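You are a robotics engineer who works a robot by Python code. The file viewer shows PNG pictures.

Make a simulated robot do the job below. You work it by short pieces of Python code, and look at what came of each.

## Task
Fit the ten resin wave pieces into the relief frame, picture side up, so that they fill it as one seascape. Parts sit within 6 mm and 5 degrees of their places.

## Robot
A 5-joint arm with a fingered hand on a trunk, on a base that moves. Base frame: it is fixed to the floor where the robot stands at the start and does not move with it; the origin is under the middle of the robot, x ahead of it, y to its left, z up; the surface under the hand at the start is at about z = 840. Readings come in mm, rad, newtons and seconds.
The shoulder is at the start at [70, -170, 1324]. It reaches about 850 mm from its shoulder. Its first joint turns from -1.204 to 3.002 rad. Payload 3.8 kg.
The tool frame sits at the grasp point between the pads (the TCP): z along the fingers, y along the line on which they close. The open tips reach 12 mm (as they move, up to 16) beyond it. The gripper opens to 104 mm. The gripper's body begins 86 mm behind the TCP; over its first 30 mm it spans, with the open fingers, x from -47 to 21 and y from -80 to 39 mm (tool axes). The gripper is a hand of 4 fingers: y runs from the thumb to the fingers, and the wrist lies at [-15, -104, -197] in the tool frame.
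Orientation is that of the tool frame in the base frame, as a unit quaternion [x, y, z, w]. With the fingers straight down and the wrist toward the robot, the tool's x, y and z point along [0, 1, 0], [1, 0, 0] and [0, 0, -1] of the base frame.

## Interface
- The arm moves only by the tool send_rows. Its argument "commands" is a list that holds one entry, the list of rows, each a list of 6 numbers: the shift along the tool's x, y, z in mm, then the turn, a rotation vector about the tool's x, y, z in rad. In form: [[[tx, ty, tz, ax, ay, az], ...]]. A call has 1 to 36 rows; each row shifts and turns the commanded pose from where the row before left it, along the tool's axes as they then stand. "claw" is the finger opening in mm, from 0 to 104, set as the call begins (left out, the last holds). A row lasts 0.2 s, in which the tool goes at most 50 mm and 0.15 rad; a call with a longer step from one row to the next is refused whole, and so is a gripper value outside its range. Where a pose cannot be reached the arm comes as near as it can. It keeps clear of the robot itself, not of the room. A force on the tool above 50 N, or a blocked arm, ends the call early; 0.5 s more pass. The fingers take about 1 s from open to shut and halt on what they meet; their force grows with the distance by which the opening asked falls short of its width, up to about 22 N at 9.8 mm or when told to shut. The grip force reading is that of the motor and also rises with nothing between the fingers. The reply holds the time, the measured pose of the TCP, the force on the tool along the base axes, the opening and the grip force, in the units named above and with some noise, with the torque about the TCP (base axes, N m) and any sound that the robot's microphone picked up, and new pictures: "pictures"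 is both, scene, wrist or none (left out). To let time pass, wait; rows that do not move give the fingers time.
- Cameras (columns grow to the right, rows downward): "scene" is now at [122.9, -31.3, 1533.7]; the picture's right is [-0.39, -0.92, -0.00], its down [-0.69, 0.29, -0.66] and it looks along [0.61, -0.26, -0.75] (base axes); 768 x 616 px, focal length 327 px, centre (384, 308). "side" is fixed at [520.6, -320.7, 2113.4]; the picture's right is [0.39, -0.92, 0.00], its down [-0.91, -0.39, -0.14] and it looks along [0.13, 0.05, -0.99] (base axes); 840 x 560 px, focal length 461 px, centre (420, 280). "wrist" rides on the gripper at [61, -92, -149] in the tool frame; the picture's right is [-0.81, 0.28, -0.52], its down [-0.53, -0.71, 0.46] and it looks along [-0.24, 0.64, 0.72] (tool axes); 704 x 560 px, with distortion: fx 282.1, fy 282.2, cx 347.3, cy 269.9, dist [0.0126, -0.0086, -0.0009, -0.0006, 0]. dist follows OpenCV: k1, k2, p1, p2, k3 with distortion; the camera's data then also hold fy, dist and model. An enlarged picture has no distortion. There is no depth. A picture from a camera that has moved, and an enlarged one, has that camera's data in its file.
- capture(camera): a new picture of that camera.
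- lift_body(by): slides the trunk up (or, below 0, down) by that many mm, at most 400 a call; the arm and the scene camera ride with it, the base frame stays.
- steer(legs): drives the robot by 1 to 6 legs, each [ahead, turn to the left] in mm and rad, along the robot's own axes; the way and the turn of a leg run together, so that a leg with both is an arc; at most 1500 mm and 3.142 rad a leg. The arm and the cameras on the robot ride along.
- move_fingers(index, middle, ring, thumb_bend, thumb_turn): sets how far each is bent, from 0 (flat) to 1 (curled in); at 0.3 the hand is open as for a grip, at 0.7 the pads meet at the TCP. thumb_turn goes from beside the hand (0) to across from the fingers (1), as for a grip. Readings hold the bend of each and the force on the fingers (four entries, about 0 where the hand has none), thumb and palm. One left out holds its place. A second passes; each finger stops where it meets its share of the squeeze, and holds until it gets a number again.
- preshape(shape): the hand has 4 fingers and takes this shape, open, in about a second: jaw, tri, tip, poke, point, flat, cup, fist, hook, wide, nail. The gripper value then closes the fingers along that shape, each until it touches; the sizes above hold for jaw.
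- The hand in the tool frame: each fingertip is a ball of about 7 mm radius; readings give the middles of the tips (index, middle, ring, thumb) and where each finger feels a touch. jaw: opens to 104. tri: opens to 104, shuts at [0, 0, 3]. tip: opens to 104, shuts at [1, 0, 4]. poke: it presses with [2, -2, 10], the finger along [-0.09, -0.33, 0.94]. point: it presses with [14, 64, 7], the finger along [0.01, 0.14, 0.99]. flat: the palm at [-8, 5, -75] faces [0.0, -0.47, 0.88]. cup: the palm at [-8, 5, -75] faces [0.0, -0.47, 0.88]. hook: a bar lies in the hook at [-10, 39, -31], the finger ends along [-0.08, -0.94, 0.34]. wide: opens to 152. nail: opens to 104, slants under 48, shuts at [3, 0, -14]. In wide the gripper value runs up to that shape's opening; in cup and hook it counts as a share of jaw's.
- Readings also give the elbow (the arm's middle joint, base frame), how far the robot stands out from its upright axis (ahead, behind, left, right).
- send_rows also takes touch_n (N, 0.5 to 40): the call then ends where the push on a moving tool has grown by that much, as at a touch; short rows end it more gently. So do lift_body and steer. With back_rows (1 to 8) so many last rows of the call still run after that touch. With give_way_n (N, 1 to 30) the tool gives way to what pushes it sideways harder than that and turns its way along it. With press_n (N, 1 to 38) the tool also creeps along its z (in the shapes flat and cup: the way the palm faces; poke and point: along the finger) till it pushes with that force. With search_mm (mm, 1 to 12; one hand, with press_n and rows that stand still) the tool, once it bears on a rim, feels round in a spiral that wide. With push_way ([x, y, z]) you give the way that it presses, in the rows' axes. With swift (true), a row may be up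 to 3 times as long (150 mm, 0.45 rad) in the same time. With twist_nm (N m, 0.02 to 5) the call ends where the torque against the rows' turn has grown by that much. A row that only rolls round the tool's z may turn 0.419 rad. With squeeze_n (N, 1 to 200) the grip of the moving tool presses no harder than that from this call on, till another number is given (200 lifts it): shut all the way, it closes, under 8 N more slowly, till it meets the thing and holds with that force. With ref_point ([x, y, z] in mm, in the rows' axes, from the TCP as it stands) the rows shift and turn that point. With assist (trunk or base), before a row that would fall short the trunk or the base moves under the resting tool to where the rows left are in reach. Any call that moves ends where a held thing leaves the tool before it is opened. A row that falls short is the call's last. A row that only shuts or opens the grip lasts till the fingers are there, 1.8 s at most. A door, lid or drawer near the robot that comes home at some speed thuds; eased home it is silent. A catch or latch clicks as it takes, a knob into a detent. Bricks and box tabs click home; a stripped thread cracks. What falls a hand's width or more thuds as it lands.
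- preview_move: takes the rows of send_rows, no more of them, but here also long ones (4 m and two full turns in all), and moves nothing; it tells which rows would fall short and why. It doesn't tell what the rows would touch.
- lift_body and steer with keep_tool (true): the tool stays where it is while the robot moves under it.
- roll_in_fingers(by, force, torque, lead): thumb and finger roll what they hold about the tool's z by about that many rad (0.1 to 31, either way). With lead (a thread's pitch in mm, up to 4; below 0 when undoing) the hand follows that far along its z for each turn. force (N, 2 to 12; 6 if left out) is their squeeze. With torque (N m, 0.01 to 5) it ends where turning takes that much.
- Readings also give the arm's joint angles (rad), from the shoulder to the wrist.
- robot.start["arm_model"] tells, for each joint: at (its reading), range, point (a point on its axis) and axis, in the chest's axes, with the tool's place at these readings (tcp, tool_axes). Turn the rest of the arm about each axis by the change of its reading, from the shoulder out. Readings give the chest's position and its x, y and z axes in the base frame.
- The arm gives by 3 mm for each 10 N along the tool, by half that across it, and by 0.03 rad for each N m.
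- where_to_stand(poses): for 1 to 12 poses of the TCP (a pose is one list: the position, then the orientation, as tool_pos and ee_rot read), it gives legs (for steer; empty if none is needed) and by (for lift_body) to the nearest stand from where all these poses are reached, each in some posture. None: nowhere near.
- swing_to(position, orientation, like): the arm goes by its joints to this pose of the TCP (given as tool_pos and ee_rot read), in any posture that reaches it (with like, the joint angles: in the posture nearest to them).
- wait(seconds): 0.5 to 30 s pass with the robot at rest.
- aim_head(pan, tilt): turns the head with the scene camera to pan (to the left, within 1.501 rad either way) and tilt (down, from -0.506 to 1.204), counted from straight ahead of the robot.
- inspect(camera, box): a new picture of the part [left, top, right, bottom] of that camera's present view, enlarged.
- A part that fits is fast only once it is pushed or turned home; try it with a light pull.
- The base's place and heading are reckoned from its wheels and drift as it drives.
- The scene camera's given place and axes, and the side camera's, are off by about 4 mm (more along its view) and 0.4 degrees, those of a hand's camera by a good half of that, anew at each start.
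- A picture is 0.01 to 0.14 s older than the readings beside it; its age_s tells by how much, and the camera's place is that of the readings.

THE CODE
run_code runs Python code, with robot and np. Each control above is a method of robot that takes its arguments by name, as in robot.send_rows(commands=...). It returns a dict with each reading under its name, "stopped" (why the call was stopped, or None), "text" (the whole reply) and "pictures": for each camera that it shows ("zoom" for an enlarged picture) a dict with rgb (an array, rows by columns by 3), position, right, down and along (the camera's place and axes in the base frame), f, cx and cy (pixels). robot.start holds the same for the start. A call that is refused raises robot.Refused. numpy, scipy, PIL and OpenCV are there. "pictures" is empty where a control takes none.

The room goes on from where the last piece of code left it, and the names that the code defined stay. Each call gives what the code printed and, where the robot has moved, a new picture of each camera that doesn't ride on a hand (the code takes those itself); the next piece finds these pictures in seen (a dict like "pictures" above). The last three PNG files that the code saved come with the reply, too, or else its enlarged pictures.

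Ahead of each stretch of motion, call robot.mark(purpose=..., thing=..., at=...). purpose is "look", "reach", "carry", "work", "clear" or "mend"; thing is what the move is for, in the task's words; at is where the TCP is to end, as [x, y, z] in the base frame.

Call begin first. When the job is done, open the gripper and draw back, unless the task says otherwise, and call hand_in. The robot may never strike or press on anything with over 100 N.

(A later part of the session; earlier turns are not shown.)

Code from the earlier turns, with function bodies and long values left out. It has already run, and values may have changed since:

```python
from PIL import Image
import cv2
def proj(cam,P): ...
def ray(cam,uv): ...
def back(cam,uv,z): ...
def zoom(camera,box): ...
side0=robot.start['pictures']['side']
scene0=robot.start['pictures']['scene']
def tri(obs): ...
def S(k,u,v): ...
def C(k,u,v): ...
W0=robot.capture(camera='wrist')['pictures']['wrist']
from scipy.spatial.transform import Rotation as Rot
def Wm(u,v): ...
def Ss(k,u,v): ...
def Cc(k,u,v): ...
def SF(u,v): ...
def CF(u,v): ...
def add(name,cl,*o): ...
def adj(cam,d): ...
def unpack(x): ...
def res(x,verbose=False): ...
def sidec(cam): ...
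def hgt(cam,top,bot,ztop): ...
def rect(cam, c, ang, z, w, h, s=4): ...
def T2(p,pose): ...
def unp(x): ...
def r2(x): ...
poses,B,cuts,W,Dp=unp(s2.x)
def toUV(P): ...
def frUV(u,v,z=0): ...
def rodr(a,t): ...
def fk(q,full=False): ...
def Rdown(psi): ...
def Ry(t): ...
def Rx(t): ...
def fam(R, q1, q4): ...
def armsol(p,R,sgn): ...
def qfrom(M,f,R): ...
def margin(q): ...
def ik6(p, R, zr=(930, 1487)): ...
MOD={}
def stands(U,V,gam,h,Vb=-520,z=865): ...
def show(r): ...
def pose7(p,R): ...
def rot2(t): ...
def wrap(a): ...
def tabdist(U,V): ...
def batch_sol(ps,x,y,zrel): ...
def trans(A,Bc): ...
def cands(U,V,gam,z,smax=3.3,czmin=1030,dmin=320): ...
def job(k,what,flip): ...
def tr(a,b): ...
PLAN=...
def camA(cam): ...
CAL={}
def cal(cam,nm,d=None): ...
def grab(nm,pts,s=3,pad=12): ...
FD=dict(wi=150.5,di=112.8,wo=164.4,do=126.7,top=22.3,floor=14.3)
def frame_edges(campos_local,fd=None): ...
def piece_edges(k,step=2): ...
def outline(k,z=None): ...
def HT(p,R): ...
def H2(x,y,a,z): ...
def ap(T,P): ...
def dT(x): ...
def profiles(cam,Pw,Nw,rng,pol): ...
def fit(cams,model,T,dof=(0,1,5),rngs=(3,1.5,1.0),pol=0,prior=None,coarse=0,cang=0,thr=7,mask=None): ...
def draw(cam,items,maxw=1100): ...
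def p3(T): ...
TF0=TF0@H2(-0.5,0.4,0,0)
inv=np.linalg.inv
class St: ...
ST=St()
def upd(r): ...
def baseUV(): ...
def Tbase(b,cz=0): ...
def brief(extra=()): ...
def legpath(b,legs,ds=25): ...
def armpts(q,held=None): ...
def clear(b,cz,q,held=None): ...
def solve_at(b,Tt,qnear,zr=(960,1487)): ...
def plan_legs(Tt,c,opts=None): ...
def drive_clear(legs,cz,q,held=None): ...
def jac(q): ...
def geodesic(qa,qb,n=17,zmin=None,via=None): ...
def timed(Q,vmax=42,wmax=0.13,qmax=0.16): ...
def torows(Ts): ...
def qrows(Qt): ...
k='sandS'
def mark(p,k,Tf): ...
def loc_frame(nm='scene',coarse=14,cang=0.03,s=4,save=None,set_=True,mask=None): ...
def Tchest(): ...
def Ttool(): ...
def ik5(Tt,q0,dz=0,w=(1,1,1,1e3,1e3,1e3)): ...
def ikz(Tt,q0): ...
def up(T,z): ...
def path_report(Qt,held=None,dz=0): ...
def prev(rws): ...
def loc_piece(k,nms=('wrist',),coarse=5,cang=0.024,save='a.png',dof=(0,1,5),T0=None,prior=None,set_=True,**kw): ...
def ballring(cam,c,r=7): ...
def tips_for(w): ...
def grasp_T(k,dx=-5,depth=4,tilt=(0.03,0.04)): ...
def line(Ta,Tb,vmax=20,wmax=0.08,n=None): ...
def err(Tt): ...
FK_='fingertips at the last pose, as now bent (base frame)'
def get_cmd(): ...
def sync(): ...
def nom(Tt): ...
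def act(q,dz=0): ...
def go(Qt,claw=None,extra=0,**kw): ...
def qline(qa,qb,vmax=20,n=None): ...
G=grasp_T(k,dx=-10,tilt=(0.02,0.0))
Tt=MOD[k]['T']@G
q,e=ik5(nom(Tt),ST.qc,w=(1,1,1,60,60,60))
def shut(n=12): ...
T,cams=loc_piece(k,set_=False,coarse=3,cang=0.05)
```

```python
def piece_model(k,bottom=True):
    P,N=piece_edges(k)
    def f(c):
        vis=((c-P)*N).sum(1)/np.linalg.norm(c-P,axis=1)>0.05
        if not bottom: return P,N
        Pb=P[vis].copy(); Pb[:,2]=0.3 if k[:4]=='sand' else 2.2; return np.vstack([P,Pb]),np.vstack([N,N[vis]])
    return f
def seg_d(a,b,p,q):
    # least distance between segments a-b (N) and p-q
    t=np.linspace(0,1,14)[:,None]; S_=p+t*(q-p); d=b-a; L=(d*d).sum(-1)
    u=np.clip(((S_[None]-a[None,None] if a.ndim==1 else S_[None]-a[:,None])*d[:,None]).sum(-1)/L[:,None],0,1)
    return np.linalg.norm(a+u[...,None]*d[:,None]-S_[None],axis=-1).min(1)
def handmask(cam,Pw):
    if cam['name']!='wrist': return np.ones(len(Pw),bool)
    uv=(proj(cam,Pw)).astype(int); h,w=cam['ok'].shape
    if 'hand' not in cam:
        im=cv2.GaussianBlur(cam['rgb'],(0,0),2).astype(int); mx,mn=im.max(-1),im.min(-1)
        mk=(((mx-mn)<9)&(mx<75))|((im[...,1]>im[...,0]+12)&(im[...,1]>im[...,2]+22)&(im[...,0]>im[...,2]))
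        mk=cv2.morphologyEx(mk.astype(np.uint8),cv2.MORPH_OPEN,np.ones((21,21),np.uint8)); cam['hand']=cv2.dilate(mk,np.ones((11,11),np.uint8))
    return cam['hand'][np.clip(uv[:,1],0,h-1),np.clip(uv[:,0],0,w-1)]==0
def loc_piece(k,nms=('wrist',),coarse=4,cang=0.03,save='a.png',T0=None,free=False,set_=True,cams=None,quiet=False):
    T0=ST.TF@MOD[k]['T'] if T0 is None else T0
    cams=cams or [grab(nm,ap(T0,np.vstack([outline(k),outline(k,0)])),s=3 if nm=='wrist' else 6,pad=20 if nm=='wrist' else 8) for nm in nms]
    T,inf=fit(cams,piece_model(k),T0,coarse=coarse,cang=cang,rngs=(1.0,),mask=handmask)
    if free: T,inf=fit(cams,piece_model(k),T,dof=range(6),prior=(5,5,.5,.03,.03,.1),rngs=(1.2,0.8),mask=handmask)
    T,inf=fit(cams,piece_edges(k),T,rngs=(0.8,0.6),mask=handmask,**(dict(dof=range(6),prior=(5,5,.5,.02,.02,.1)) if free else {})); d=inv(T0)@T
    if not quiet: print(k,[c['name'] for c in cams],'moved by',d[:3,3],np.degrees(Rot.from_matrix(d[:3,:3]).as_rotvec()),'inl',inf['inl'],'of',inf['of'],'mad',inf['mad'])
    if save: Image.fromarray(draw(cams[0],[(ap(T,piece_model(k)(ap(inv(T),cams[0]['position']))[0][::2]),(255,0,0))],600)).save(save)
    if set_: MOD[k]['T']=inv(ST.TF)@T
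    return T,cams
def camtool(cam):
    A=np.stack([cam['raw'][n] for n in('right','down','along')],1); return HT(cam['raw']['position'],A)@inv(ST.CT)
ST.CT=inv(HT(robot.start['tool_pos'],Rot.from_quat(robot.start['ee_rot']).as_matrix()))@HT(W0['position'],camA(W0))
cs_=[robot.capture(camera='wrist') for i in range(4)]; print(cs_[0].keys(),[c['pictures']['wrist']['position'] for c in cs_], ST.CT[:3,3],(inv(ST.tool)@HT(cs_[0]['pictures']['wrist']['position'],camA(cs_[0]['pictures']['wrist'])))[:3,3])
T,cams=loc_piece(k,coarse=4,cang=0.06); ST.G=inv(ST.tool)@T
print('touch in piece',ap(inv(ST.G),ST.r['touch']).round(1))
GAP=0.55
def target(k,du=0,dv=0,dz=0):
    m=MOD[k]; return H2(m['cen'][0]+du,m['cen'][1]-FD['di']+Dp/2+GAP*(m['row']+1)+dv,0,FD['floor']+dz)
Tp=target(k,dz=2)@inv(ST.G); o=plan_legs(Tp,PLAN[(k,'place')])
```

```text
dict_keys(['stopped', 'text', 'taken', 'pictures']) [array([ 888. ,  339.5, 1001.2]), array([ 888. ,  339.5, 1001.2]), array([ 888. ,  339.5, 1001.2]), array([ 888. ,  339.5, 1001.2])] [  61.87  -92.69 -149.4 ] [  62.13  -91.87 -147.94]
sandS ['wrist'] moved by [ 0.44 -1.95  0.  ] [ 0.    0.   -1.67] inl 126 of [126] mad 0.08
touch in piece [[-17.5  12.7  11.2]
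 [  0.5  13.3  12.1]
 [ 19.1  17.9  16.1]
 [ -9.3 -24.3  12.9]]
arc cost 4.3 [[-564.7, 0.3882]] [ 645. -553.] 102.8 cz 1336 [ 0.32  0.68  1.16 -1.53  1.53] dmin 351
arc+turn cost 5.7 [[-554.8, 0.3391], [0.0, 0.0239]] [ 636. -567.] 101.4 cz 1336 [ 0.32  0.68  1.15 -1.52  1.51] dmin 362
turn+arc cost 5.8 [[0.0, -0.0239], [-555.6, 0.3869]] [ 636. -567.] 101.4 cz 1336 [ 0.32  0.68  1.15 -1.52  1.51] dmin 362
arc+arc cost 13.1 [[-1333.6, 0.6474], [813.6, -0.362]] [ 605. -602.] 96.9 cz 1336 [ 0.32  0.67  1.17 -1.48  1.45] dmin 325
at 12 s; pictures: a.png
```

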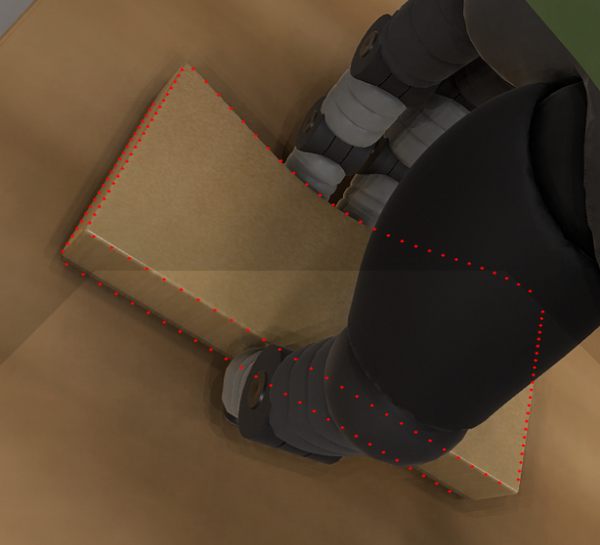

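```python
dt_=np.array([1.2,-2.8,-3.3]); Rs=Rot.from_quat(robot.start['ee_rot']).as_matrix(); dw=Rs@dt_
for nm,cam in (('side',side0),('scene',scene0),('wrist',W0)): CAL[nm][:3]+=camA(cam).T@dw
ZT=836.5+dw[2]; TF0[:3,3]+=dw; ST.TF[:3,3]+=dw; print(CAL,ZT)
T_,cam=loc_frame(coarse=6,cang=0.012,save='b.png',set_=False)
MOD[k]['T'][2,3]=0; T,cams=loc_piece(k,coarse=7,cang=0.02,save=None); T,cams=loc_piece(k,free=True,cams=cams,coarse=0,set_=False,save=None)
CTS=[inv(HT(robot.start['tool_pos'],Rs))@HT(W0['position'],camA(W0)),inv(ST.tool)@HT(cams[0]['raw']['position'],camA(cams[0]['raw']))]
print([c[:3,3] for c in CTS],np.degrees(Rot.from_matrix(CTS[0][:3,:3].T@CTS[1][:3,:3]).as_rotvec()))
ST.G=inv(ST.tool)@T; tp=ap(inv(ST.G),ST.r['touch']); m=MOD[k]
print('touch in piece',tp.round(1),np.interp(tp[:,0],m['xs'],m['hi']),m['lo'][0])
```

```text
{'side': array([-0.82,  2.09, -4.58, -0.  , -0.  ,  0.  ]), 'scene': array([-1.42, -1.19,  1.72, -0.  ,  0.  ,  0.01]), 'wrist': array([-0.17, -0.29, -5.92, -0.  ,  0.  , -0.  ])} 839.8
scene frame moved by [1.6  0.15] -0.01 deg {'n': [258], 'of': [470], 'inl': 251, 'mad': 0.08}
sandS ['wrist'] moved by [-0.98  0.25  0.  ] [ 0.    0.   -0.02] inl 126 of [126] mad 0.08
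sandS ['wrist'] moved by [ 0.01 -0.36  0.38] [-0.41 -0.27 -0.19] inl 133 of [127] mad 0.04
[array([  61.87,  -92.69, -149.4 ]), array([  62.13,  -91.87, -147.94])] [ 0.01 -0.09 -0.06]
touch in piece [[-16.4  15.8   7.7]
 [  1.6  16.4   8.6]
 [ 20.2  21.1  12.5]
 [ -8.  -21.3   9.1]] [16.45 16.94 21.62 16.09] -21.98953283637259
at 12 s; pictures: b.png
```

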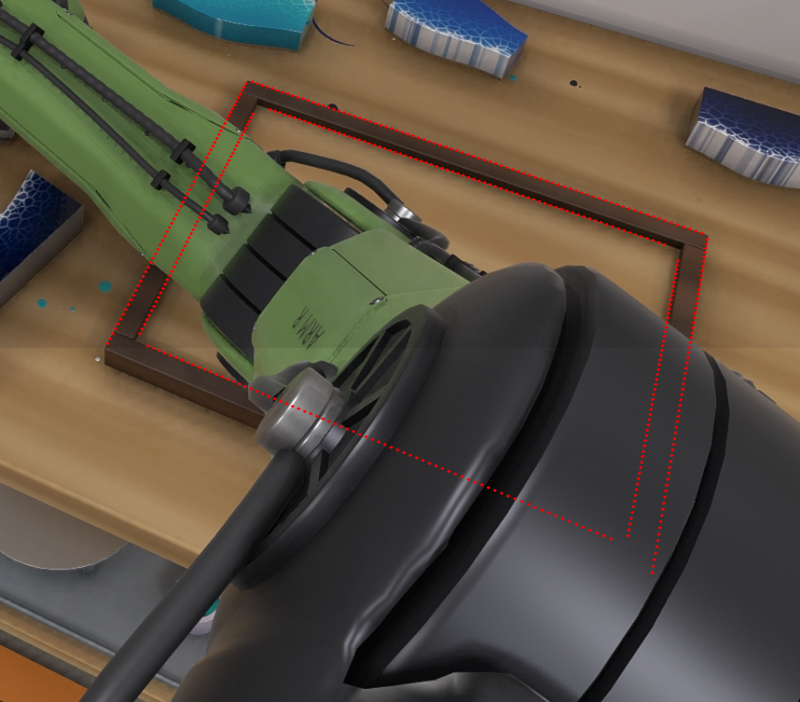

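```python
ST.TF=T_; CTL=[c[:3,3] for c in CTS]; CTR=[c[:3,:3] for c in CTS]
_upd=upd
def upd(r):
    _upd(r)
    if 'tool_pos' in r:
        c=robot.capture(camera='wrist')['pictures']['wrist']; Tc=HT(c['position'],camA(c)); d=inv(ST.tool)@Tc; CTL.append(d[:3,3]); CTR.append(d[:3,:3]); ST.camT=Tc
    return r
def heldpts(k): m=MOD[k]; return ap(ST.G,np.vstack([outline(k,0)[::20],outline(k,0)[[len(m['xs'])-1,len(m['xs']),-1]]]))
Tp=target(k,dz=6.5)@inv(ST.G); o=plan_legs(Tp,PLAN[(k,'place')],opts=['arc'])
print(drive_clear(o['legs'],ST.chest[2,3]+58,ST.q,heldpts(k)))
mark('carry',k,Tp)
upd(robot.lift_body(by=58)); brief(['finger forces'])
T,cams=loc_piece(k,T0=ST.tool@ST.G,free=True,coarse=2,cang=0.012,set_=False); 
assert ST.r['finger_force']>8
upd(robot.steer(legs=o['legs'])); brief(['finger forces']); print(np.array(CTL))
```

```text
arc cost 4.4 [[-575.0, 0.4038]] [ 653. -545.] 103.7 cz 1336 [ 0.32  0.68  1.16 -1.54  1.54] dmin 343
[210.  56. 196. 343.]
t 14.0 stop the held thing left the tool; the commanded pose is now the measured one | tool UVz [-314.8   42.9   71.3] yaw 4.28 z-dir [ 0.37 -0.49] | base [  82. -567.] 80.6 cz 1381.2 q [ 0.31  0.62  1.22 -1.33  1.19] | F [-0.2, 0.8, 0.2] w 12.6 0.1
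    finger forces [0.0, 0.1, 0.1, 0.0, 0.1, 0.0]
sandS ['wrist'] moved by [-3.16 -1.82 -0.  ] [ 0.16  0.41 -0.76] inl 11 of [148] mad 0.01
Traceback (most recent call last):
  File "code36", line 15, in <module>
    assert ST.r['finger_force']>8
           ^^^^^^^^^^^^^^^^^^^^^^
AssertionError
at 14 s; pictures: scene, side, a.png
```

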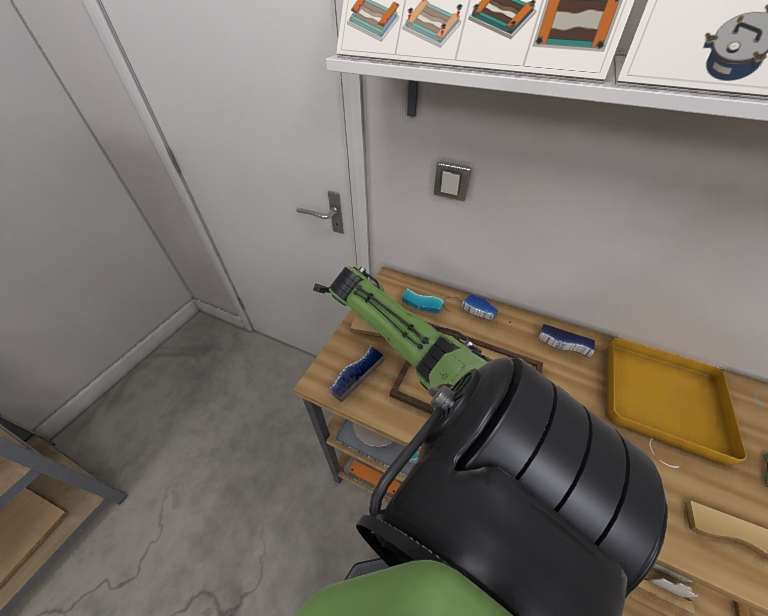

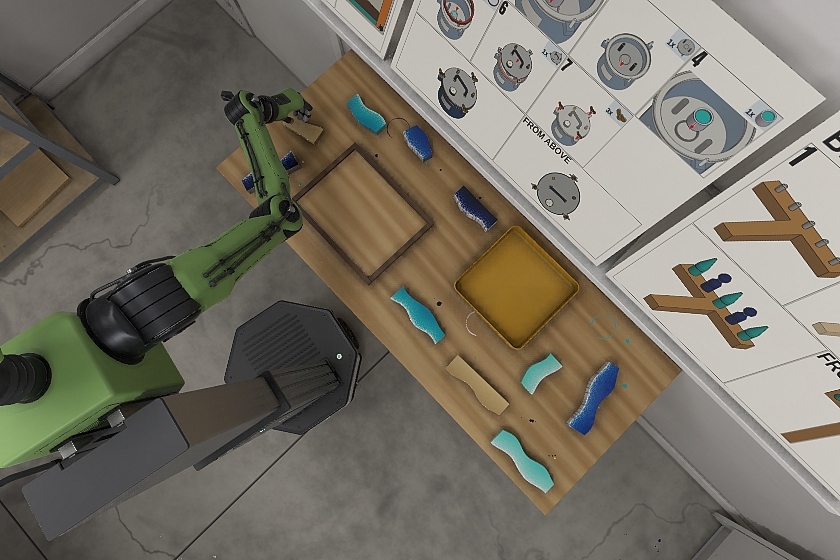

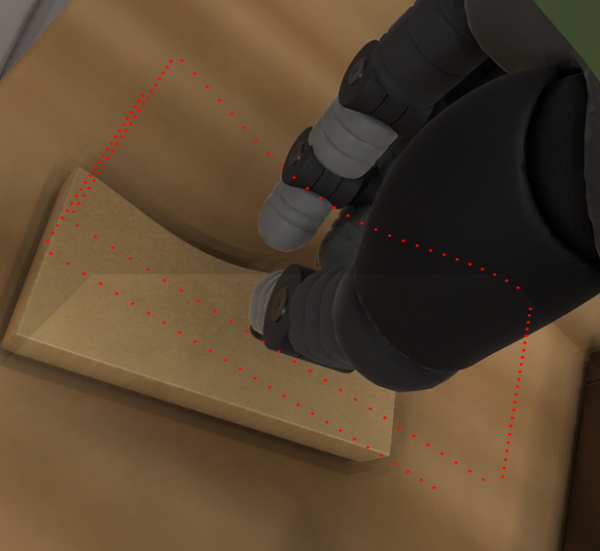

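```python
print(ST.r['text']); print(np.array(CTL))
Told=MOD[k]['T'].copy()
T,cams=loc_piece(k,T0=ST.TF@Told@H2(0,0,-0.15,0),coarse=14,cang=0.15)
print(p3(inv(Told)@MOD[k]['T']))
```

```text
t: 14.0
tool_pos: [953.4, 250.5, 911.1]
ee_rot: [0.814, 0.58, -0.005, -0.002]
ft_force: [-0.2, 0.8, 0.2]
wrist_torque: [-0.03, -0.04, 0.03]
gripper_width: 12.6
finger_force: 0.1
shape: jaw
bend: [0.67, 0.66, 0.61, 0.64, 1.0]
finger forces: [0.0, 0.1, 0.1, 0.0, 0.1, 0.0]
fingertips: [[6.0, 10.8, 4.3], [-11.7, 12.2, 3.4], [-27.4, 18.7, -0.5], [0.3, -15.7, 2.1]]
joint angles: [0.311, 0.623, 0.0, 1.216, 0.0, -1.335, 1.192]
elbow: [643.1, 81.7, 1130.1]
trunk travel left (down, up): [-835.0, 105.0]
robot x, y, heading: [236.4, 127.3, 0.999]
stands out: [548.0, 272.0, 309.0, 597.0]
chest position: [232.7, 125.2, 1381.2]
chest axes: [[0.5423, 0.8402, 0.0001], [-0.8402, 0.5423, 0.0001], [0.0001, -0.0001, 1.0]]
head pan, tilt: [-0.949, 0.82]
stopped: the held thing left the tool; the commanded pose is now the measured one
[[  61.87  -92.69 -149.4 ]
 [  62.13  -91.87 -147.94]
 [  62.66  -91.86 -149.24]]
sandS ['wrist'] moved by [-1.92  5.95  0.  ] [ 0.    0.   10.09] inl 30 of [155] mad 0.23
[-1.01  6.17  0.03]
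at 14 s; pictures: a.png
```

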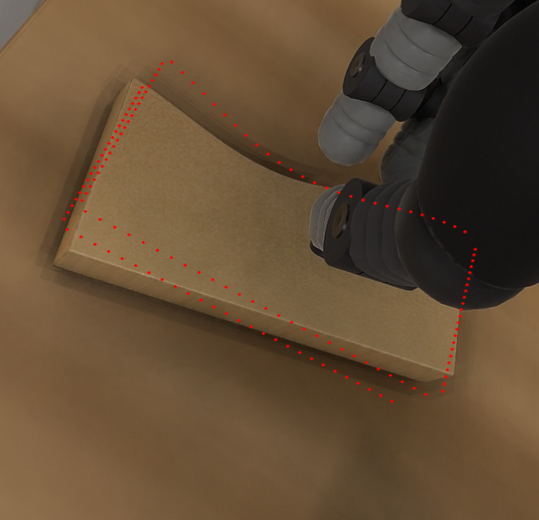

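```python
T,cams=loc_piece(k,T0=ST.TF@Told@H2(0,0,0.15,0),coarse=14,cang=0.12,save=None)
print(p3(inv(Told)@MOD[k]['T']))
a=draw(cams[0],[(ap(T,piece_edges(k)[0][::2]),(255,0,0))],600)
Ts_=TF0@MOD[k]['T']; cs2=grab('side',ap(Ts_,outline(k)),s=6,pad=15); b=draw(cs2,[(ap(Ts_,piece_edges(k)[0][::3]),(255,0,0))],600)
def hcat(*ims,h=480): return np.hstack([cv2.resize(i,(int(i.shape[1]*h/i.shape[0]),h),interpolation=cv2.INTER_AREA) for i in ims])
Image.fromarray(hcat(a,b)).save('a.png')
```

```text
sandS ['wrist'] moved by [-1.4   5.34  0.  ] [0.  0.  2.3] inl 131 of [149] mad 0.06
[-2.18  5.07  0.19]
at 14 s; pictures: a.png
```

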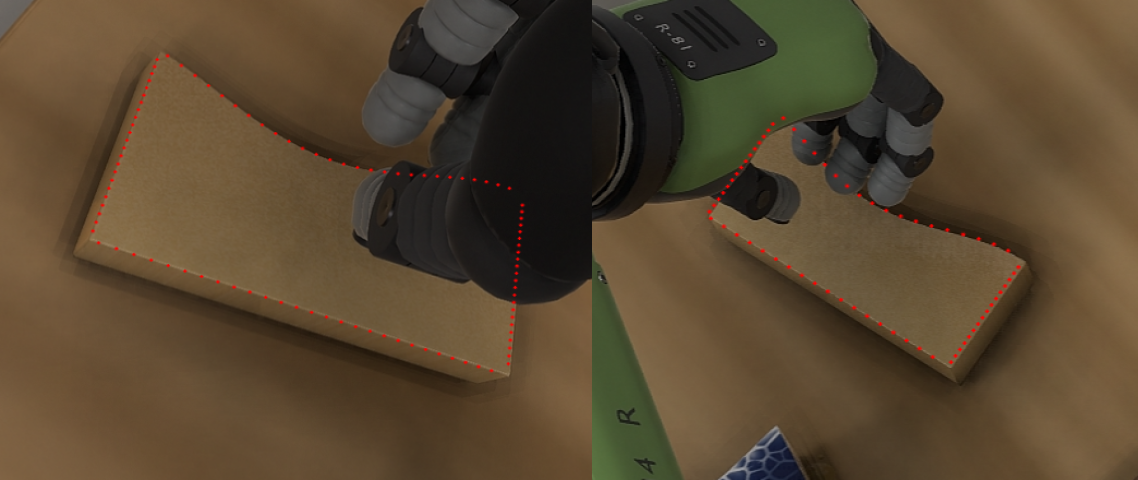

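```python
def lift(by,**kw):
    upd(robot.lift_body(by=float(by),**kw)); brief()
sync(); G=grasp_T(k,dx=-8,depth=6,tilt=(0.01,0.01)); Tt=MOD[k]['T']@G
q,dz=ikz(nom(Tt),ST.qc); print(q,dz,'tip depths',MOD[k]['h']-ap(G,tips_for(40))[:,2])
```

```text
[ 0.3   0.57  1.01 -1.01  1.08] 11.66619807749609 tip depths [8.18 8.16 4.41 6.  ]
at 14 s; pictures: scene, side
```

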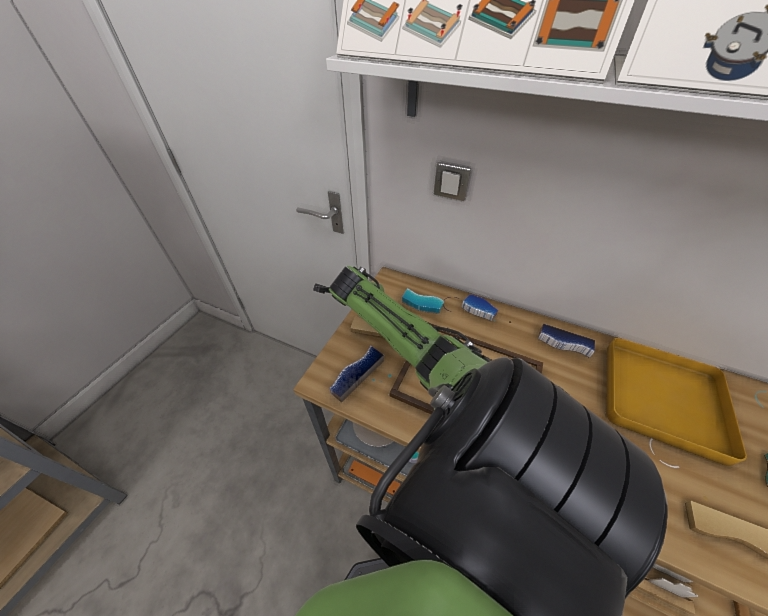

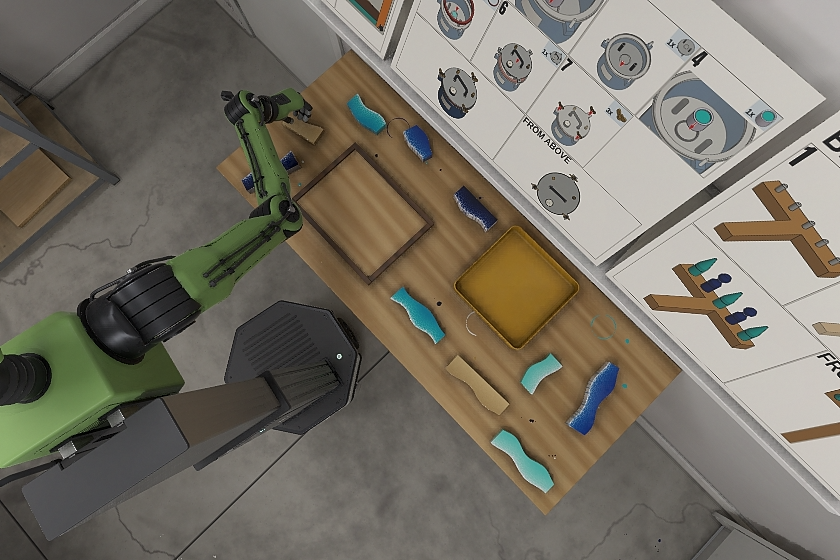

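```python
def ctool():
    CT=HT(np.mean(CTL,0),Rot.from_matrix(np.array(CTR)).mean().as_matrix()); return ST.camT@inv(CT)
G=grasp_T(k,dx=-9,depth=6,tilt=(0.005,0.0)); Tt=MOD[k]['T']@G
mark('mend',k,Tt)
q,e=ik5(nom(Tt),ST.qc,w=(1,1,1,60,60,60)); print(np.degrees(e[3:]))
qh,e=ik5(up(act(q),28),q,w=(.1,.3,1,1e3,1e3,1e3)); print(e)
go(np.vstack([qline(ST.qc,qh,n=4),qline(qh,q,n=3)[1:]]),claw=62); err(Tt)
upd(robot.send_rows(commands=[[[0]*6]*3],claw=0,squeeze_n=12)); brief(['fingertips','finger forces'])
T,cams=loc_piece(k,coarse=5,cang=0.06,save=None); ST.G=inv(ST.tool)@T
print('touch in piece',[None if t is None else ap(inv(ST.G),t).round(1) for t in ST.r['touch']])
```

```text
[ 0.04 -0.01 -0.02]
[-19.63  -1.06  -0.13   0.    -0.    -0.  ]
t 16.1 stop None | tool UVz [-314.1   43.2   14.2] yaw 13.61 z-dir [-0.1 -0.2] | base [  82. -567.] 80.6 cz 1381.2 q [ 0.29  0.58  1.06 -1.06  1.08] | F [0.2, -0.9, -0.6] w 63.6 0.0
   + joints allow a turn about the tool's z of [0.0, 0.0]
   error to aim (U,V,z) [0.34 0.49 0.13] deg [ 0.07  0.17 -0.08]
t 18.1 stop None | tool UVz [-313.5   44.1   14.2] yaw 13.61 z-dir [-0.05 -0.1 ] | base [  82. -567.] 80.6 cz 1381.2 q [ 0.28  0.58  1.06 -1.06  1.08] | F [0.5, -0.7, -0.1] w 31.7 12.2
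    fingertips [[6.0, 20.7, 3.5], [-11.1, 21.2, 4.6], [-27.7, 24.0, -0.2], [-0.1, -27.8, 3.2]]
    finger forces [7.5, 3.4, 1.1, 0.0, 11.9, 0.2]
   + mean force [0.17, -0.02, 0.05]
   + touch [[7.3, 17.2, 3.9], [-11.8, 16.0, 4.1], [-29.0, 18.6, 0.0], [0.5, -22.3, 3.2]]
   + joints allow a turn about the tool's z of [0.0, 0.0]
sandS ['wrist'] moved by [-0.29 -0.38  0.  ] [ 0.    0.   -3.99] inl 103 of [130] mad 0.07
touch in piece [array([-15.9,  15.5,  10.3]), array([ 3.3, 15.6, 10.1]), array([20.2, 19.4, 14.1]), array([ -6.4, -23.5,  11. ])]
at 18 s; pictures: scene, side, 155_zoom.png, 156_zoom.png
```

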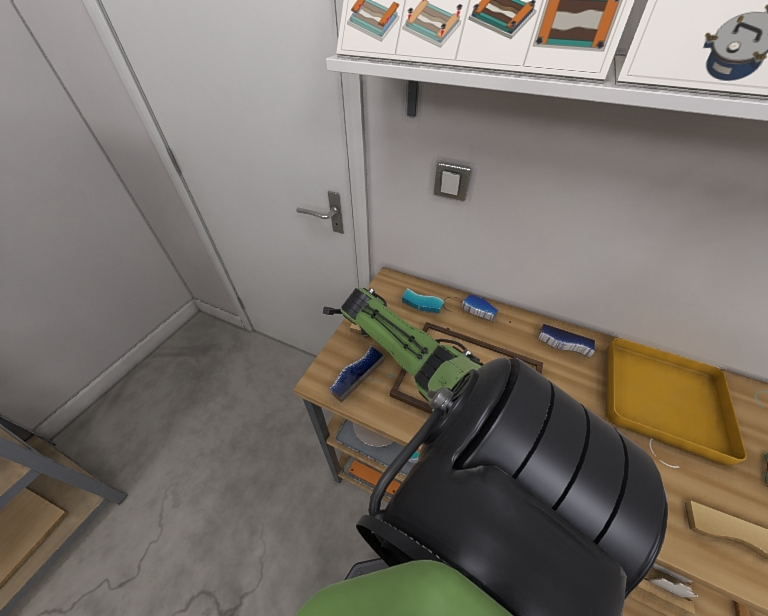

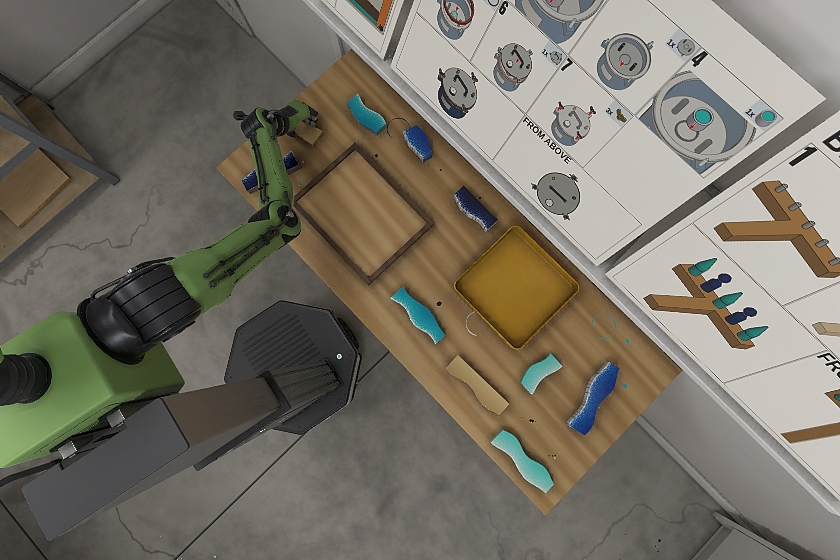

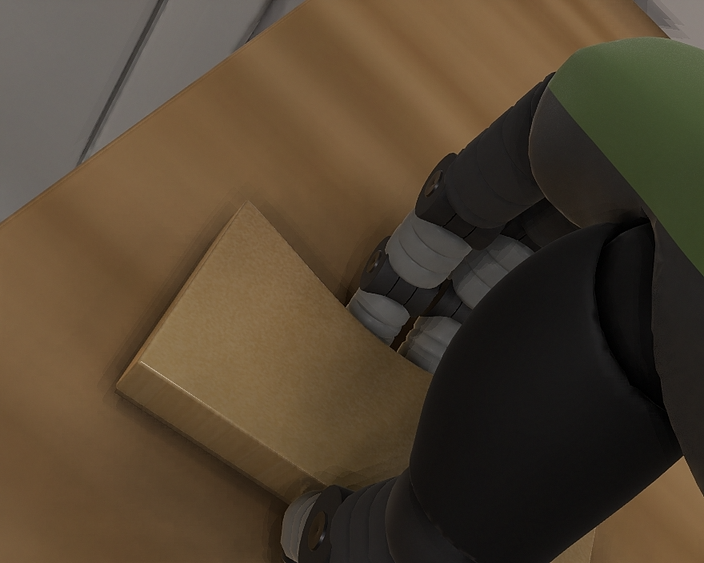

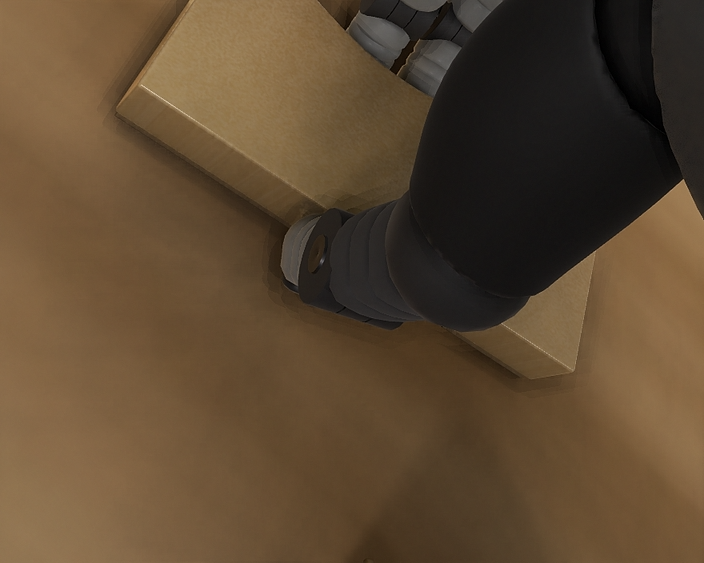

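```python
sync(); q,e=ik5(up(act(ST.qc),5),ST.qc,w=(.1,.3,1,1e3,1e3,1e3))
go(qline(ST.qc,q,n=2)); print(ST.r['fingertips'],ST.r['finger forces'],ST.r.get('touch'))
for i in range(2):
    T,cams=loc_piece(k,T0=ST.tool@ST.G,free=True,coarse=2,cang=0.03,set_=False,save='a.png')
    if i==0: upd(robot.wait(seconds=0.5)); print(ST.r['fingertips'],ST.r['finger forces'],ST.r.get('touch'),ST.r['gripper_width'],ST.r.get('mean force'))
```

```text
t 18.9 stop None | tool UVz [-316.8   43.1   19.5] yaw 13.53 z-dir [0. 0.] | base [  82. -567.] 80.6 cz 1381.2 q [ 0.29  0.59  1.06 -1.07  1.08] | F [-0.2, 0.1, -0.2] w 31.4 12.1
   + touch [[7.5, 16.9, 3.7], [-10.8, 16.1, 3.9], [-29.3, 18.7, -0.2], [0.2, -22.9, 2.7]]
   + joints allow a turn about the tool's z of [0.0, 0.0]
[[6.0, 20.7, 3.5], [-11.1, 21.2, 4.6], [-27.7, 24.0, -0.2], [-0.1, -27.8, 3.2]] [7.5, 3.5, 1.1, 0.0, 12.0, 0.1] [[7.5, 16.9, 3.7], [-10.8, 16.1, 3.9], [-29.3, 18.7, -0.2], [0.2, -22.9, 2.7]]
sandS ['wrist'] moved by [ 0.34 -1.7   0.67] [-0.45 -0.85  0.08] inl 136 of [132] mad 0.06
[[6.0, 20.7, 3.5], [-11.1, 21.2, 4.6], [-27.7, 24.0, -0.2], [-0.1, -27.8, 3.2]] [7.5, 3.6, 1.2, 0.1, 12.1, 0.0] [[7.4, 18.0, 4.2], [-11.2, 16.1, 4.1], [-28.7, 19.3, -0.1], [0.2, -23.2, 3.3]] 31.4 [-0.27, 0.04, -0.69]
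sandS ['wrist'] moved by [ 0.67 -1.98  0.29] [-0.34 -0.68 -0.06] inl 137 of [132] mad 0.05
at 19 s; pictures: scene, side, a.png
```

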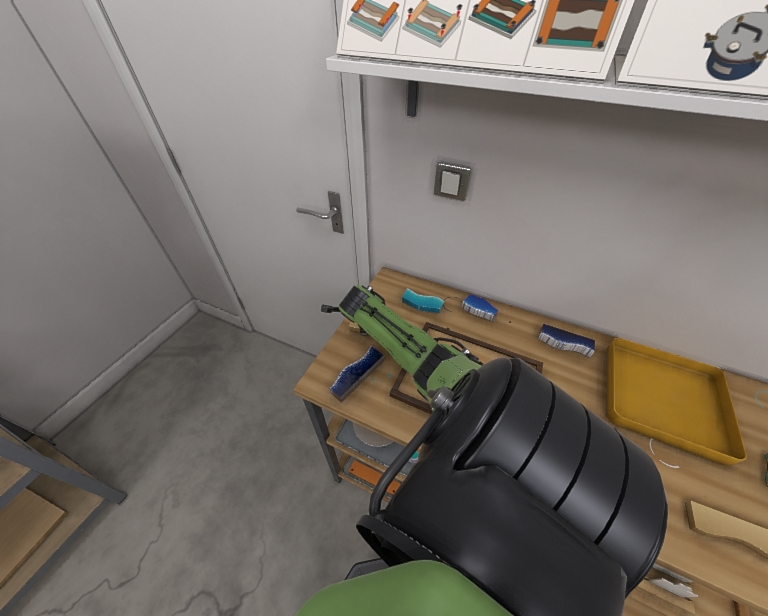

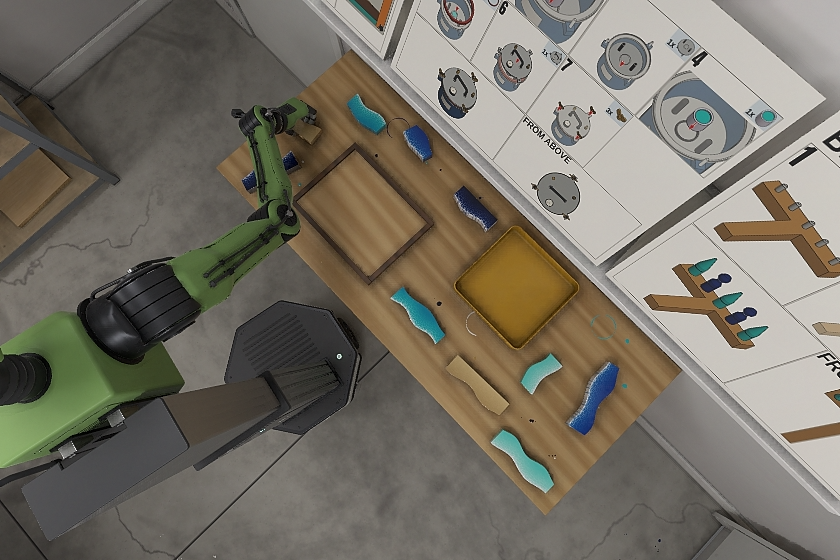

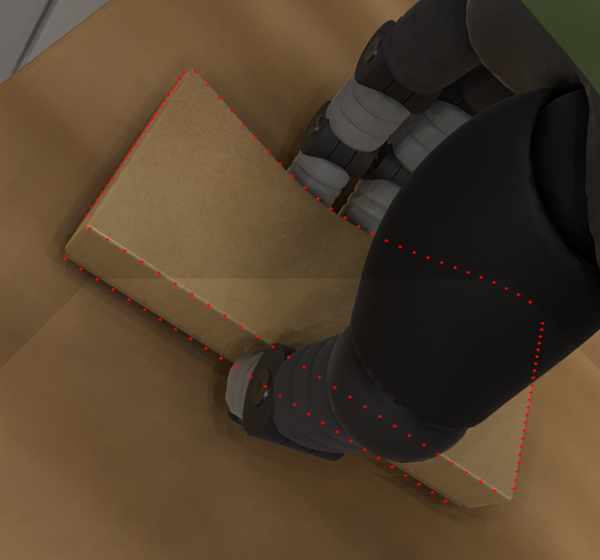

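```python
def upd(r):
    _upd(r)
    if 'tool_pos' in r:
        c=robot.capture(camera='wrist')['pictures']['wrist']; Tc=HT(c['position'],camA(c)); d=inv(ST.tool)@Tc; CTL.append(d[:3,3]); CTR.append(d[:3,:3]); ST.camT=Tc
        ST.tool=Tc@inv(ST.CT)
    return r
print(np.mean(CTL,0),np.std(CTL,0),len(CTL))
ST.CT=HT(np.mean(CTL,0),Rot.from_matrix(np.array(CTR)).mean().as_matrix()); ST.tool=ST.camT@inv(ST.CT); ST.G=inv(ST.tool)@T
Tp=target(k,dz=4.5)@inv(ST.G); c=PLAN[(k,'place')].copy(); c[3]=1345; o=plan_legs(Tp,c,opts=['arc'])
sync(); qg=o['q']; 
# the posture for the frame, with the tool as high as travel needs
print('tool z in that posture',(Tchest()@HT(*fk(qg)))[2,3])
qh,e=ik5(up(Tchest()@HT(*fk(qg)),max(0,66-(Tchest()@HT(*fk(qg)))[2,3])),qg,w=(.1,.1,1,1e3,1e3,1e3))
qa,e=ik5(up(act(ST.qc),28),ST.qc,w=(.1,.3,1,1e3,1e3,1e3))
Qt=timed(np.vstack([np.linspace(ST.qc,qa,4)[:-1],geodesic(qa,qh,9)]),vmax=30); path_report(Qt,heldpts(k)); print([(act(q)@ST.G)[:3,3].round() for q in Qt[::2]])
print(drive_clear(o['legs'],ST.chest[2,3],qh,heldpts(k)))
```

```text
[  62.11  -91.69 -148.41] [0.47 0.54 0.79] 7
arc cost 4.5 [[-585.6, 0.4226]] [ 663. -539.] 104.8 cz 1341 [ 0.3   0.69  1.16 -1.5   1.54] dmin 337
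tool z in that posture 71.8336497219812
rows 8 wall 176.0 shelf 186.0 tilt 1.0 margin 0.51 low [4, 11, 26, 37, 43, 48, 52, 55, 56]
[array([-310.,   44.,    6.]), array([-327.,   43.,   29.]), array([-293.,   60.,   46.]), array([-261.,   71.,   55.]), array([-248.,   74.,   59.])]
[176.  56. 186. 337.]
at 19 s; pictures: scene, side
```

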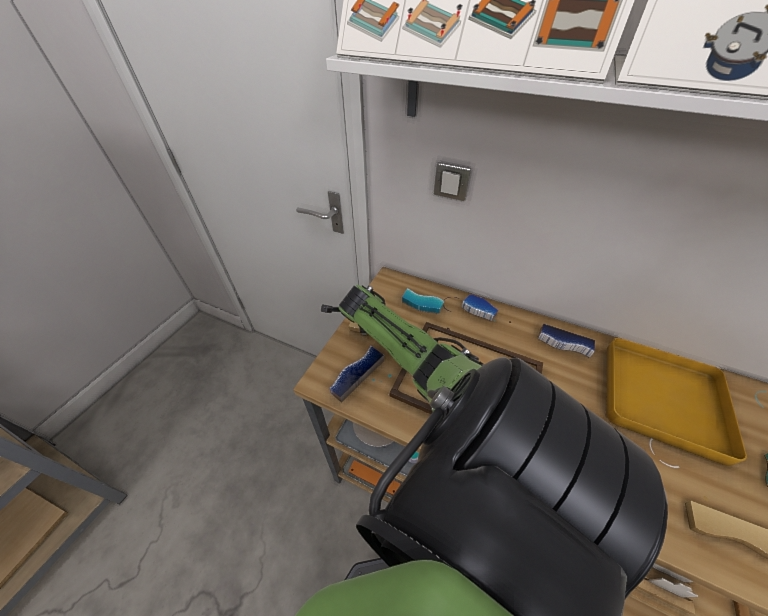

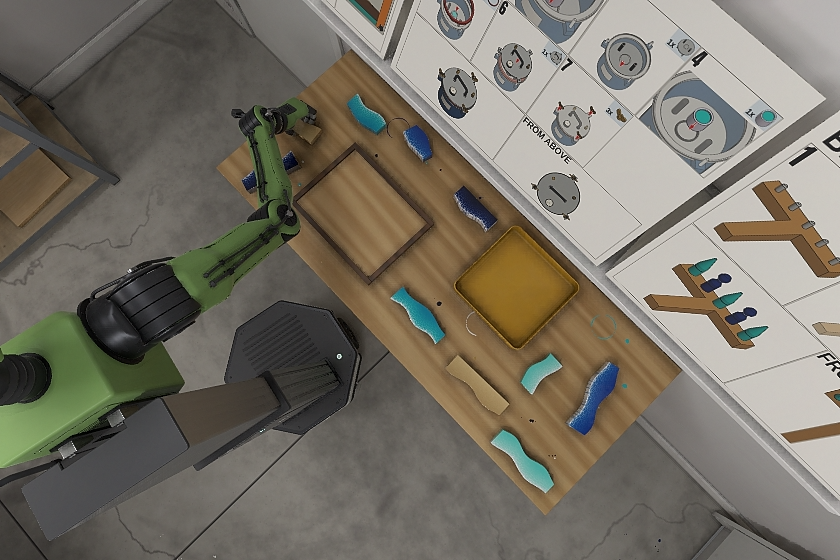

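```python
def held_ok(): return ST.r['finger_force']>5 and not ST.r['stopped']
Qt=timed(geodesic(ST.qc,qh,7),vmax=25); path_report(Qt,heldpts(k))
mark('carry',k,Tp); go(Qt); print(ST.r['fingertips'],ST.r['finger forces']); assert held_ok()
upd(robot.steer(legs=o['legs'])); brief(['fingertips','finger forces']); assert held_ok()
T_,cam=loc_frame(coarse=14,cang=0.03,save='b.png')
w=robot.capture(camera='wrist')['pictures']['wrist']; wc=cal(w,'wrist')
Image.fromarray(draw(wc,[(ap(ST.TF,frame_edges(ap(inv(ST.TF),wc['position']))[0]),(255,0,0)),(ap(ST.tool@ST.G,outline(k)[::4]),(0,255,0))])).save('a.png')
```

```text
rows 7 wall 176.0 shelf 186.0 tilt 1.0 margin 0.51 low [4, 8, 16, 28, 38, 47, 53, 56]
t 21.1 stop None | tool UVz [-254.5   76.9   71.7] yaw -20.46 z-dir [-0.6   0.66] | base [  82. -567.] 80.6 cz 1381.2 q [ 0.29  0.69  1.16 -1.5   1.54] | F [-0.6, 0.3, -0.5] w 31.4 11.8
   + touch [[7.1, 17.0, 4.3], [-12.1, 16.0, 3.5], [-29.1, 18.7, -0.2], [-0.9, -23.5, 4.0]]
   + joints allow a turn about the tool's z of [0.0, 0.0]
[[6.0, 20.7, 3.5], [-11.1, 21.2, 4.6], [-27.7, 24.0, -0.2], [-0.1, -27.8, 3.2]] [7.5, 3.6, 1.3, 0.0, 12.3, 0.0]
t 24.8 stop None | tool UVz [106.9 -88.6  72.5] yaw 2.98 z-dir [-0.84  0.41] | base [ 672. -546.] 104.0 cz 1381.9 q [ 0.29  0.69  1.16 -1.5   1.54] | F [0.3, 0.2, -1.5] w 31.3 11.9
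    fingertips [[6.0, 20.7, 3.5], [-11.1, 21.2, 4.6], [-27.7, 24.0, -0.2], [-0.1, -27.8, 3.2]]
    finger forces [7.4, 3.5, 1.4, 0.0, 12.4, 0.0]
   + touch [[7.3, 17.3, 3.2], [-10.5, 15.9, 3.4], [-28.7, 19.4, 0.0], [0.3, -23.5, 2.5]]
scene frame moved by [10.56  2.91] -0.48 deg {'n': [326], 'of': [407], 'inl': 320, 'mad': 0.07}
at 25 s; pictures: scene, side, b.png, a.png
```

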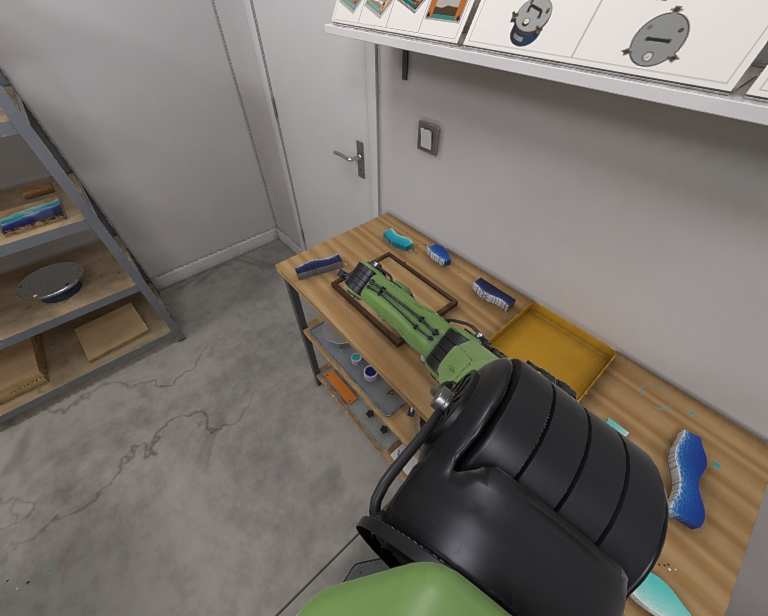

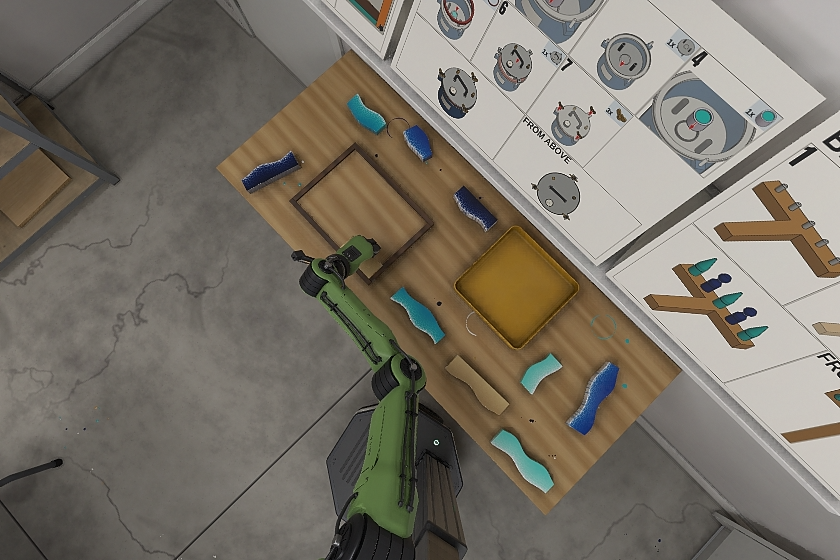

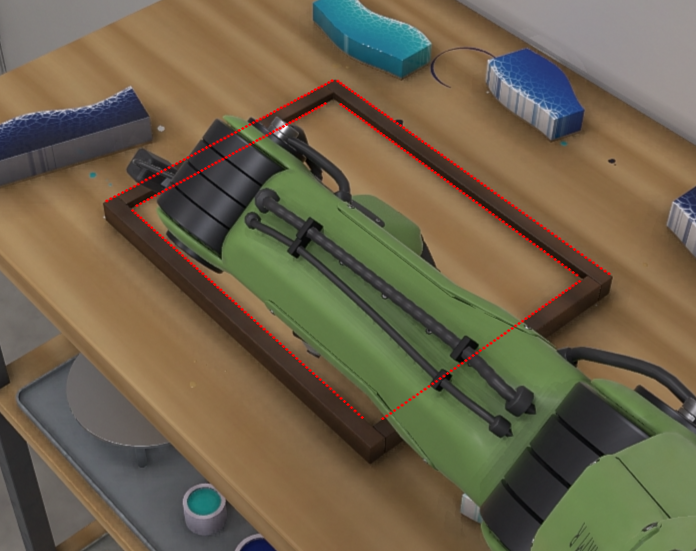

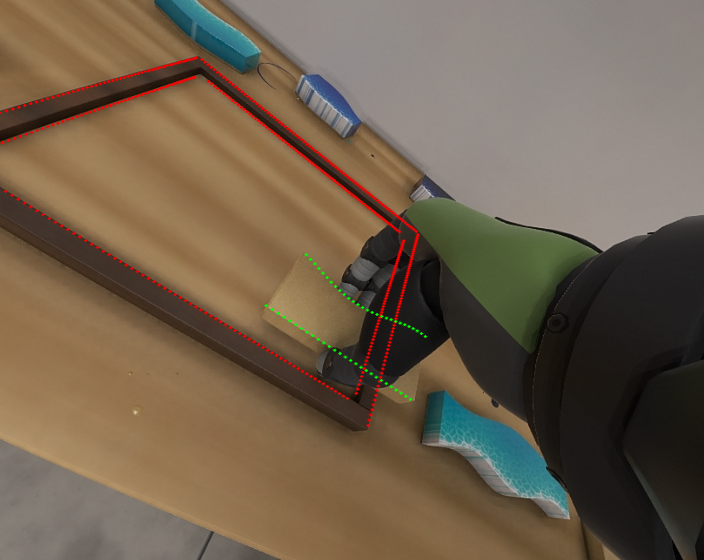

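```python
PLACED=[]
def inside(k,Pl,grow=0):
    m=MOD[k]; x=Pl[...,0]; return (x>m['xs'][0]-grow)&(x<m['xs'][-1]+grow)&(Pl[...,1]>np.interp(x,m['xs'],m['lo'])-grow)&(Pl[...,1]<np.interp(x,m['xs'],m['hi'])+grow)&(Pl[...,2]>-grow)&(Pl[...,2]<m['h']+grow)
def hidden(P,c,occ,grow=1.5):
    d=c-P; d=d/d[:,2:3]; S_=P[:,None,:]+np.arange(0.5,110,1.5)[None,:,None]*d[:,None,:]; h=np.zeros(len(P),bool)
    for k_,T in occ: h|=inside(k_,ap(inv(T),S_),grow).any(1)
    return h
def asm_model(held=None,pieces=True):
    cache={}
    def f(c):
        key=tuple(np.round(c/8))
        if key in cache: return cache[key]
        occ=[(n,MOD[n]['T']) for n in PLACED]+([held] if held else [])
        P,N=frame_edges(c); kp=~hidden(P,c,occ,1.5); kp|=(P[:,2]>20)&~hidden(P,c,occ,-0.3)&(np.abs(P[:,1]+FD['di'])<1); Ps=[P[kp]]; Ns=[N[kp]]
        for n in (PLACED if pieces else []):
            p,nn=piece_edges(n,3); p=ap(MOD[n]['T'],p); nn=nn@MOD[n]['T'][:3,:3].T
            near=np.zeros(len(p),bool)
            for n2 in PLACED:
                if n2!=n: near|=inside(n2,ap(inv(MOD[n2]['T']),p-[0,0,1]),3)
            kp=~near&~hidden(p,c,[o_ for o_ in occ if o_[0]!=n],1); Ps.append(p[kp]); Ns.append(nn[kp])
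        cache[key]=(np.vstack(Ps),np.vstack(Ns)); return cache[key]
    return f
def measure(k,coarse=4,pc=1.5,save='a.png',s=2.6):
    """held piece and frame from one wrist picture; ST.TF stays level, ST.rel is the piece in the frame"""
    cam=grab('wrist',np.vstack([ap(ST.TF,[[u,v,20] for u in np.linspace(-170,170,9) for v in np.linspace(-132,132,7)]),ap(ST.tool@ST.G,outline(k))]),s=s,pad=10)
    Tp_,_=loc_piece(k,T0=ST.tool@ST.G,free=True,coarse=pc,cang=0.012,set_=False,save=None,cams=[cam]); ST.G=inv(ST.tool)@Tp_
    Tf=ST.TF
    if coarse: Tf,inf=fit([cam],asm_model((k,inv(Tf)@Tp_),False),Tf,pol=1,coarse=coarse,cang=0.012,rngs=(2,),mask=handmask)
    mod=asm_model((k,inv(Tf)@Tp_))
    T6,inf=fit([cam],mod,Tf,dof=range(6),prior=(9,9,1,.003,.003,.1),rngs=(1.6,1.0,0.8),mask=handmask)
    d=inv(ST.TF)@T6; print('frame moved by',d[:3,3],np.degrees(Rot.from_matrix(d[:3,:3]).as_rotvec()),'inl',inf['inl'],'of',inf['of'],inf['mad'])
    ST.rel=inv(T6)@Tp_; ST.T6=T6; ST.cam=cam
    # keep a level frame pose that agrees with the picture at the piece
    Tl=H2(*p3(T6),T6[2,3]); pt=np.r_[ST.rel[:2,3],20]; Tl[:3,3]+=ap(T6,pt)-ap(Tl,pt); ST.TF=Tl
    dd=ST.rel[:3,3]-target(k)[:3,3]; print('piece to its place: U %.2f V %.2f z %.2f'%tuple(dd),'deg',np.degrees(Rot.from_matrix(ST.rel[:3,:3]).as_rotvec()))
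    if save: Image.fromarray(draw(cam,[(ap(T6,mod(ap(inv(T6),cam['position']))[0][::2]),(255,0,0)),(ap(Tp_,piece_edges(k)[0][::2]),(0,255,0))],900)).save(save)
    return cam
measure(k)
Image.fromarray(zoom('scene',[0,165,128,268])['rgb'][100:480,:560]).save('b.png')
```

```text
sandS ['wrist'] moved by [0.06 0.18 0.03] [ 0.3  -0.08  0.47] inl 115 of [131] mad 0.04
frame moved by [-0.5   0.23  1.12] [-0.    0.01  0.07] inl 323 of [368] 0.02
piece to its place: U 10.21 V -1.34 z 44.30 deg [ 0.34 -0.15 -0.02]
at 25 s; pictures: a.png, b.png
```

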